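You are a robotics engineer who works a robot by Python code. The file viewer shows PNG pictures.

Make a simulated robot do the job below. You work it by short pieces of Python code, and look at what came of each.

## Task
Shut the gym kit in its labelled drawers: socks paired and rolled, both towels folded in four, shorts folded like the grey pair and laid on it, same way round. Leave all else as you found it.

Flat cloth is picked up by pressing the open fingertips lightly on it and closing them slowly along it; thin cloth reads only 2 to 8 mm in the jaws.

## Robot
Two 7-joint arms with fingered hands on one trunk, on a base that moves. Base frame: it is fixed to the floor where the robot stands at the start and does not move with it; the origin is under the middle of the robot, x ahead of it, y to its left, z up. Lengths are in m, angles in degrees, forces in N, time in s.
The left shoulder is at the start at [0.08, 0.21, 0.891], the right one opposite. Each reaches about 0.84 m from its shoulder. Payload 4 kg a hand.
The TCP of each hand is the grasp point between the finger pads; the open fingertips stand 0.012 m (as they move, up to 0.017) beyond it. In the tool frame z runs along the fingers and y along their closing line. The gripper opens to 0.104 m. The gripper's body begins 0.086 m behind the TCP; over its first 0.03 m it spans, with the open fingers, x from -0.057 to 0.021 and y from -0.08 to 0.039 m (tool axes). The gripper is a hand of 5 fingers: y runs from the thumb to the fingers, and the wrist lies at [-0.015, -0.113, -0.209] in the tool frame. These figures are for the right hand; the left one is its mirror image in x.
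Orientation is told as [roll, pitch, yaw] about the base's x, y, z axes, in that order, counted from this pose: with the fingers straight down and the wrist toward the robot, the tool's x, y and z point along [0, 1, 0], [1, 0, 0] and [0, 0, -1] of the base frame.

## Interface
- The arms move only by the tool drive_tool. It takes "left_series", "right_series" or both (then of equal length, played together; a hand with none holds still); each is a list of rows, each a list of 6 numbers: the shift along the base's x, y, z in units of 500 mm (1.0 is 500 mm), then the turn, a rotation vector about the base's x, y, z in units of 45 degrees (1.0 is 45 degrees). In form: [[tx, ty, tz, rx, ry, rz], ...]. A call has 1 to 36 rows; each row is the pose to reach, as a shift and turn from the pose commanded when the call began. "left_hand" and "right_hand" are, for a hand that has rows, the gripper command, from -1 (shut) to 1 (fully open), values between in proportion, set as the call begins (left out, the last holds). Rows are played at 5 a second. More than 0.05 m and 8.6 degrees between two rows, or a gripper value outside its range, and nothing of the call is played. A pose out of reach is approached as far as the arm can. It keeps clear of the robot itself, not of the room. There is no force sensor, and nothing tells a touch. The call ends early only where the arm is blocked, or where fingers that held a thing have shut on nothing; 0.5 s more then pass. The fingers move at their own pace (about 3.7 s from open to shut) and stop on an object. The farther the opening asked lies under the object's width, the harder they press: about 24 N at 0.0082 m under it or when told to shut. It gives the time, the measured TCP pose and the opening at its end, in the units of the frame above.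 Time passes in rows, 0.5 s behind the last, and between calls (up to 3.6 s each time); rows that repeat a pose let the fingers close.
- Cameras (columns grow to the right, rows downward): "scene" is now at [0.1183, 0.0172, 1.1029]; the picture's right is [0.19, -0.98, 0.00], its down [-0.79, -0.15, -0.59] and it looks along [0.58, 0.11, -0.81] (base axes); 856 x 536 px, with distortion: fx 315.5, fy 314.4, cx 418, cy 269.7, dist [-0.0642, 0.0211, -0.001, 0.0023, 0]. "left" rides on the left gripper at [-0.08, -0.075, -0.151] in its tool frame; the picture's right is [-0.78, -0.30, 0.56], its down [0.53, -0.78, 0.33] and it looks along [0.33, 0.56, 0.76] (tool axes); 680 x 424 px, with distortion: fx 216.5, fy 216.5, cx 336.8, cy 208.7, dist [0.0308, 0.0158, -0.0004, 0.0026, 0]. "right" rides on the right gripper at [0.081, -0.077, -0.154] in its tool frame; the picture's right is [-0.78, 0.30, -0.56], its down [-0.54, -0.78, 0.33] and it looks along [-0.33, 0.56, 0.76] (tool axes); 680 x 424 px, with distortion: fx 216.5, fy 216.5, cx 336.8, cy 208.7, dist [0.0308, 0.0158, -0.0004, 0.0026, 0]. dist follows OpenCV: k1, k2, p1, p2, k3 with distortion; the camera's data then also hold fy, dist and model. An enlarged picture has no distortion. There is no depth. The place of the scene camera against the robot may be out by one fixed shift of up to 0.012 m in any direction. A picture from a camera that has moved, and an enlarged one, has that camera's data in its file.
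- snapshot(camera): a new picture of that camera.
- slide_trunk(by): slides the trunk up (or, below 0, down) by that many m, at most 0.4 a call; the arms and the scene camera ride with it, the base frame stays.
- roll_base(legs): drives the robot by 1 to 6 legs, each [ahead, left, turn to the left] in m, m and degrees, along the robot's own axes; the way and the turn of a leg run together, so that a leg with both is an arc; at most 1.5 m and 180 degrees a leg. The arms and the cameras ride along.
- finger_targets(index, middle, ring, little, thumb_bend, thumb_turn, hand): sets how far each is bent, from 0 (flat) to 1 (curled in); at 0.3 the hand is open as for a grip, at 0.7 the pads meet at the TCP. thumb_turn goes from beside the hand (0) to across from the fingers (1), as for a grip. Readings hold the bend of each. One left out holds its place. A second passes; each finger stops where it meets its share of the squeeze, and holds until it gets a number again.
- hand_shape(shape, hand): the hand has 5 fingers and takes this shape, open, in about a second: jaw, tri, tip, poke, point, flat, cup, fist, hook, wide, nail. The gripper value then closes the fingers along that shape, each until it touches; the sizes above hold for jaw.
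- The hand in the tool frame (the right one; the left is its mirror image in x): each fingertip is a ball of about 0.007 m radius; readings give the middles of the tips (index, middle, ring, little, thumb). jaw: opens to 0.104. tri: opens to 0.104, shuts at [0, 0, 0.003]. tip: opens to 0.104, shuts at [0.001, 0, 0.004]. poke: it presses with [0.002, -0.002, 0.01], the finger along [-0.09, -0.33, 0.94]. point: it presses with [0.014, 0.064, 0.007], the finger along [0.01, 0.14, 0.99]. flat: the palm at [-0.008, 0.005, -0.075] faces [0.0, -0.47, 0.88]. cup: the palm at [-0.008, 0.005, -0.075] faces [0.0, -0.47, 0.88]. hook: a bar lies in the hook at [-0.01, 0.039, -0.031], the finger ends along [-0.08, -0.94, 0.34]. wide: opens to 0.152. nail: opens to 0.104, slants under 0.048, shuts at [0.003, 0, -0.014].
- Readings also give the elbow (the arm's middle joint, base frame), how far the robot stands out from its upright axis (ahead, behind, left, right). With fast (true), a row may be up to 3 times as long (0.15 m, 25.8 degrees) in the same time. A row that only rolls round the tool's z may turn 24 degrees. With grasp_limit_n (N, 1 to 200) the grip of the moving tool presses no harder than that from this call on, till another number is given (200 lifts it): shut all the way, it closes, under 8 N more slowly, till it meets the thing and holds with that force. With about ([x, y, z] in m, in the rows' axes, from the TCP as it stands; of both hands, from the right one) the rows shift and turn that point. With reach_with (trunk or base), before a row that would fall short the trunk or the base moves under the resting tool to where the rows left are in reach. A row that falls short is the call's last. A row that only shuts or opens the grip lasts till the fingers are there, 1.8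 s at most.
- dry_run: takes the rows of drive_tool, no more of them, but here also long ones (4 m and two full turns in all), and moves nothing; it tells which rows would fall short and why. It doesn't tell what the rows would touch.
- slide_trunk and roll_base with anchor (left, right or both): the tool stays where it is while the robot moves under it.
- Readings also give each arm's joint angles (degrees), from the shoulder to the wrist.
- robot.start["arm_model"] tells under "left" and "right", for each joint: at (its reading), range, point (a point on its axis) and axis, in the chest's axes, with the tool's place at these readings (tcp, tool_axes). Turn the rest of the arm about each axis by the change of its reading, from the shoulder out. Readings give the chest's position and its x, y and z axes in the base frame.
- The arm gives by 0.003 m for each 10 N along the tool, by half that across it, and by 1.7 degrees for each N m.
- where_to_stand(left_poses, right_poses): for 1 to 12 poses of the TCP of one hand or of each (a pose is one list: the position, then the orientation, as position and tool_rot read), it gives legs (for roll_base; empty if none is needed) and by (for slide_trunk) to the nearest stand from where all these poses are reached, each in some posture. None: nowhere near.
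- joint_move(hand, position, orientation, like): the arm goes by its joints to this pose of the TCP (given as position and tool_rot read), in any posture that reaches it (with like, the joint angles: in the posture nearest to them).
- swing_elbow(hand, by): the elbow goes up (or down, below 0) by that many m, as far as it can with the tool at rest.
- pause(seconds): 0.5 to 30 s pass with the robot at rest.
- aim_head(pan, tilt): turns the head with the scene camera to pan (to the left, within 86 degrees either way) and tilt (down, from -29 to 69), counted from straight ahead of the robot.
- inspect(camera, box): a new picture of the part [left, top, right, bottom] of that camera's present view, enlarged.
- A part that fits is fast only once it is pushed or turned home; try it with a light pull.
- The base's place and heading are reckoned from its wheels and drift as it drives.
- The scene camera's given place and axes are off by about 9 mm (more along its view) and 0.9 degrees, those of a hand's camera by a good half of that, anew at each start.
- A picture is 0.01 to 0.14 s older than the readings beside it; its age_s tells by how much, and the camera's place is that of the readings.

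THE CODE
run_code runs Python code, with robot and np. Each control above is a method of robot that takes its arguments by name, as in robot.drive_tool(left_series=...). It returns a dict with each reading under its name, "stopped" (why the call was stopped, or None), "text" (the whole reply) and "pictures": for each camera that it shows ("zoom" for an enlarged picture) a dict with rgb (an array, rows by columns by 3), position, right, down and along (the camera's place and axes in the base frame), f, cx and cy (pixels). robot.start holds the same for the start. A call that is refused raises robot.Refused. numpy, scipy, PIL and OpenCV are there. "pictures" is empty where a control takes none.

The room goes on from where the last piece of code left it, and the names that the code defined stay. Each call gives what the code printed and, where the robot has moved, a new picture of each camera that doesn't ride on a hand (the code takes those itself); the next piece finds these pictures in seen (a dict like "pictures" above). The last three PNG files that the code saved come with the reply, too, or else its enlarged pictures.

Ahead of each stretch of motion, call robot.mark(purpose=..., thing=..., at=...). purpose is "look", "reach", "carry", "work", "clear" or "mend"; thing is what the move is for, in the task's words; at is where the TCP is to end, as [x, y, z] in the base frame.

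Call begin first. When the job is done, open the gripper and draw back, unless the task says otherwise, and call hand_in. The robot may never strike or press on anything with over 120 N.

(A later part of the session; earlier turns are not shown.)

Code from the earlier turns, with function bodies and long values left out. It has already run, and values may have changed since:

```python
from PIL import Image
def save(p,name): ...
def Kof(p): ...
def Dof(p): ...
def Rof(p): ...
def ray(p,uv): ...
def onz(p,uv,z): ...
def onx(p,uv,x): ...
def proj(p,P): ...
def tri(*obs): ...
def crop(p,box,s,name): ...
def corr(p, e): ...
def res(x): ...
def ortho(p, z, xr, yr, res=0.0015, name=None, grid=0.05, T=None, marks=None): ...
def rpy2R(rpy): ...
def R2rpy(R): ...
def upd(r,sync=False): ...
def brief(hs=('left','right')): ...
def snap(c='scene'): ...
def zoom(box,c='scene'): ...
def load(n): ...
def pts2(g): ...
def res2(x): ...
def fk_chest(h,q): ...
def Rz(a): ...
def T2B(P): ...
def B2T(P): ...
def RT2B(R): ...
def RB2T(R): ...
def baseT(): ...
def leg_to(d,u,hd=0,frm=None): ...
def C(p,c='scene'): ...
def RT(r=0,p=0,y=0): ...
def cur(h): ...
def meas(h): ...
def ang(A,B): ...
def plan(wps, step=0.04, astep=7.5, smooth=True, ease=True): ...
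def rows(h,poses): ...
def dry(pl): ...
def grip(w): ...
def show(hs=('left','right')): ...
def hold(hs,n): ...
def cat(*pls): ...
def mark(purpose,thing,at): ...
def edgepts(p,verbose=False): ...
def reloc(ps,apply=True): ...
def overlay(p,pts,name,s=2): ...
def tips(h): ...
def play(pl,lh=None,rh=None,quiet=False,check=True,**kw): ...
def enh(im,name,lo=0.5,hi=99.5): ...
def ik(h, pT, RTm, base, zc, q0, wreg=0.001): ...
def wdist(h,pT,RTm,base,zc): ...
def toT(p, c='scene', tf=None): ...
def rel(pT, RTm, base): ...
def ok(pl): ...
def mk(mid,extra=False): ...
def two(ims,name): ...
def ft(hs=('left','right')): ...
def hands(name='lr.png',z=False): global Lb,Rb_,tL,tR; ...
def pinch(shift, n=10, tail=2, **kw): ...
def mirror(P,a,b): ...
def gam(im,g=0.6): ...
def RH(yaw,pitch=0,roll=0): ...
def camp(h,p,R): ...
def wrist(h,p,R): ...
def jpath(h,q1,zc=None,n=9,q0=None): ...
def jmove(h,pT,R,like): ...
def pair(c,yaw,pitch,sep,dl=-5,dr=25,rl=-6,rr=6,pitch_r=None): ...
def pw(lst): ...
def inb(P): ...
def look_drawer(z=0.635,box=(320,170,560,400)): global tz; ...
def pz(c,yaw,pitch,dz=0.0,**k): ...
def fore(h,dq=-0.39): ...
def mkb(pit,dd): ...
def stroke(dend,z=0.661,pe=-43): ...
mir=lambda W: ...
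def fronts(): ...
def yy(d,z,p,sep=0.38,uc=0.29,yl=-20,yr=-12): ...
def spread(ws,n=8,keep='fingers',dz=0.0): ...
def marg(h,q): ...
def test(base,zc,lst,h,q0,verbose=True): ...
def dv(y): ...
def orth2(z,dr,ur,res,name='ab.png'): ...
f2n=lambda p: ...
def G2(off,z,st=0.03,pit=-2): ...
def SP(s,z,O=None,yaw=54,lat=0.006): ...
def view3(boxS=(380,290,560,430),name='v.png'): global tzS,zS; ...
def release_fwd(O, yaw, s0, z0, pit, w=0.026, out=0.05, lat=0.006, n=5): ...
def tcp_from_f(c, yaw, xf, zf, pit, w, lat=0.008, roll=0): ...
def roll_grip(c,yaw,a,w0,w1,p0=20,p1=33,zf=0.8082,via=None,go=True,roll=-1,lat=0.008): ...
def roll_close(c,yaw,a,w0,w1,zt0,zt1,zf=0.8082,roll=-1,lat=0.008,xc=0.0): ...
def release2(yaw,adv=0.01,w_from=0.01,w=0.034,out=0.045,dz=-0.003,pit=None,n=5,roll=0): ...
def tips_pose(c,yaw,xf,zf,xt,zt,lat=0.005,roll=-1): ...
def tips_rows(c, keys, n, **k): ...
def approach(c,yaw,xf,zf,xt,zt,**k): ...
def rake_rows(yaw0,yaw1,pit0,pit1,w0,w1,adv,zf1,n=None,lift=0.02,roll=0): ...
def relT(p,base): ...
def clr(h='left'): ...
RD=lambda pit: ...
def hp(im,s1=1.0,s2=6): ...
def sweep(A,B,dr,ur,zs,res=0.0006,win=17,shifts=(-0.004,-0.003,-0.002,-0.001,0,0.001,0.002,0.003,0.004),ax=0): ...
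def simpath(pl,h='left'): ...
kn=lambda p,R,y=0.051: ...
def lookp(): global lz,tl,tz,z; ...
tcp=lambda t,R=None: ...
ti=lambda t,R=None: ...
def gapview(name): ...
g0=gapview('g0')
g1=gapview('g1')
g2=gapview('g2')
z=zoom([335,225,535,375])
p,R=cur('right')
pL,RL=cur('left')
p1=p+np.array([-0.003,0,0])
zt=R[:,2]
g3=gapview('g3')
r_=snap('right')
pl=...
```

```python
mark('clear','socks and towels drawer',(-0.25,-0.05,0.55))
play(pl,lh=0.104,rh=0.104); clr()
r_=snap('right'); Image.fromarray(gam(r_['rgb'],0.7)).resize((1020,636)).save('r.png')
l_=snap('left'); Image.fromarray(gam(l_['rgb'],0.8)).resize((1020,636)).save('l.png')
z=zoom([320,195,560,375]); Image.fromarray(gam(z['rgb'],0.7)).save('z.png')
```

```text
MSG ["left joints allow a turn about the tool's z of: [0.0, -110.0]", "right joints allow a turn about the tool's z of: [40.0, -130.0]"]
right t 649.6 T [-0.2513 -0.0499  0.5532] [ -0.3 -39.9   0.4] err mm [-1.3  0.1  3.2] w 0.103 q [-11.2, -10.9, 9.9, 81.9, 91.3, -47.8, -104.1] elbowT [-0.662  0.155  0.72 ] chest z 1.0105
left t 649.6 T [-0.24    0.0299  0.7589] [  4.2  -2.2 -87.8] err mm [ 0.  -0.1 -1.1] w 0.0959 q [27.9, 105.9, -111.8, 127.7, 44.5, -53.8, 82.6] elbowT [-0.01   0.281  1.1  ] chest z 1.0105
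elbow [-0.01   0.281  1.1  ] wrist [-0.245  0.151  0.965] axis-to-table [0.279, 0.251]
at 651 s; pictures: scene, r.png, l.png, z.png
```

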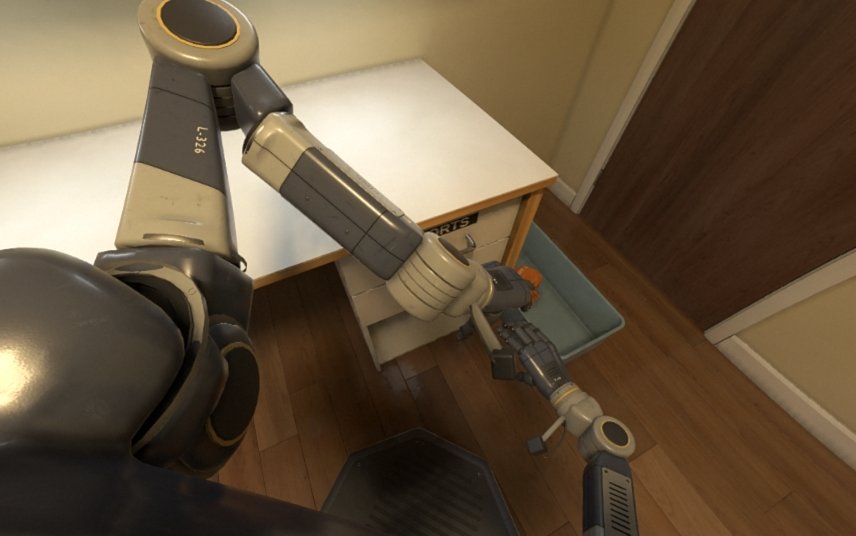

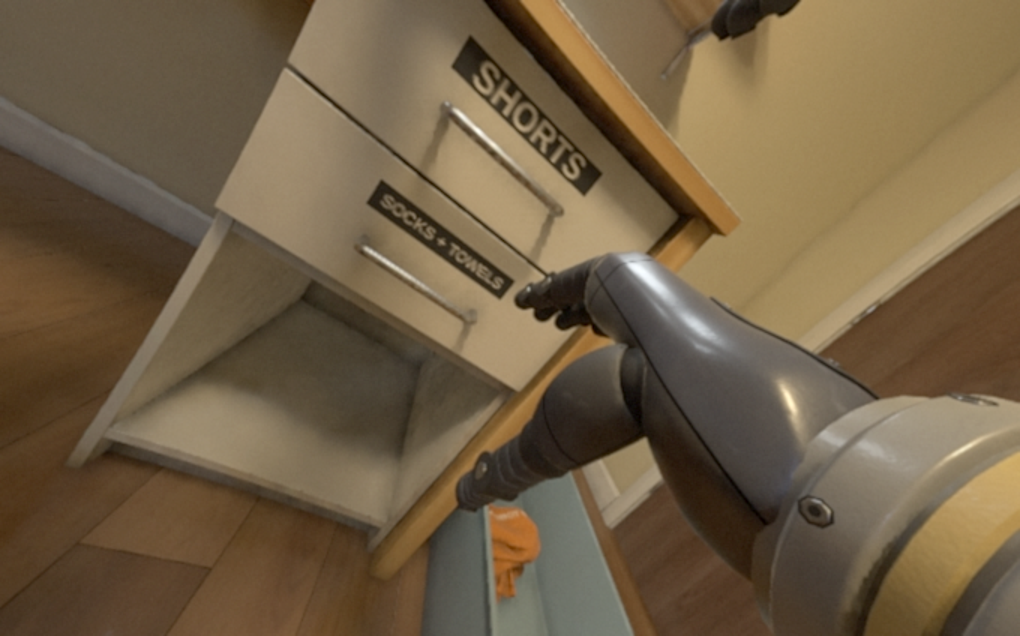

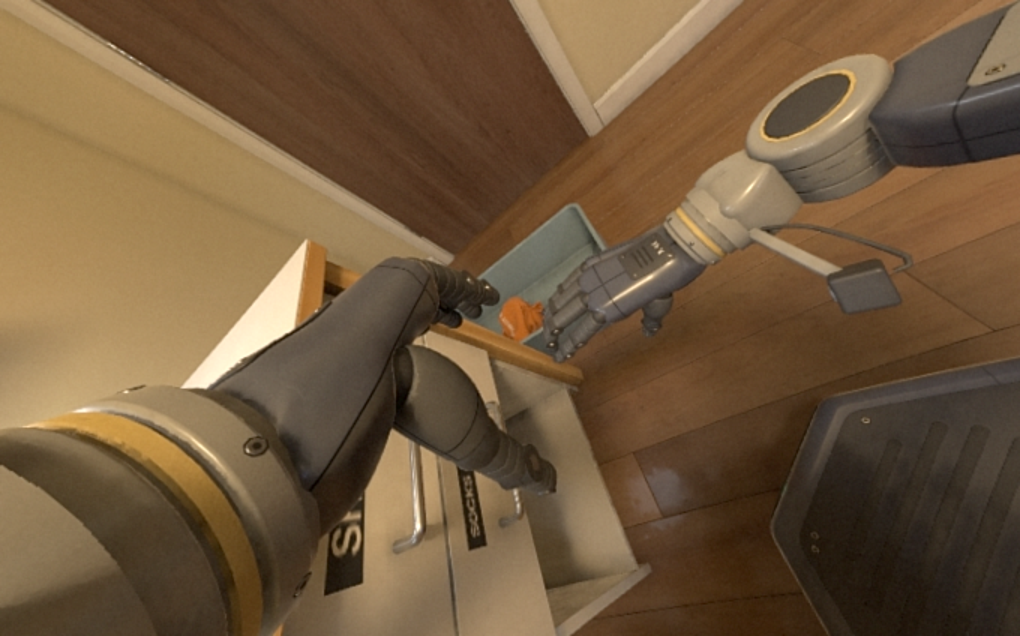

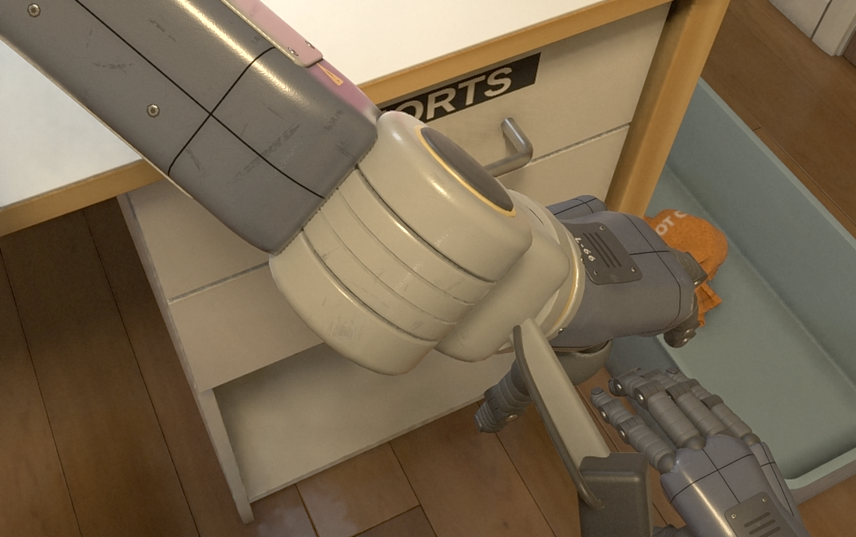

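Request:
hand_in()

```text
Handed in.
```

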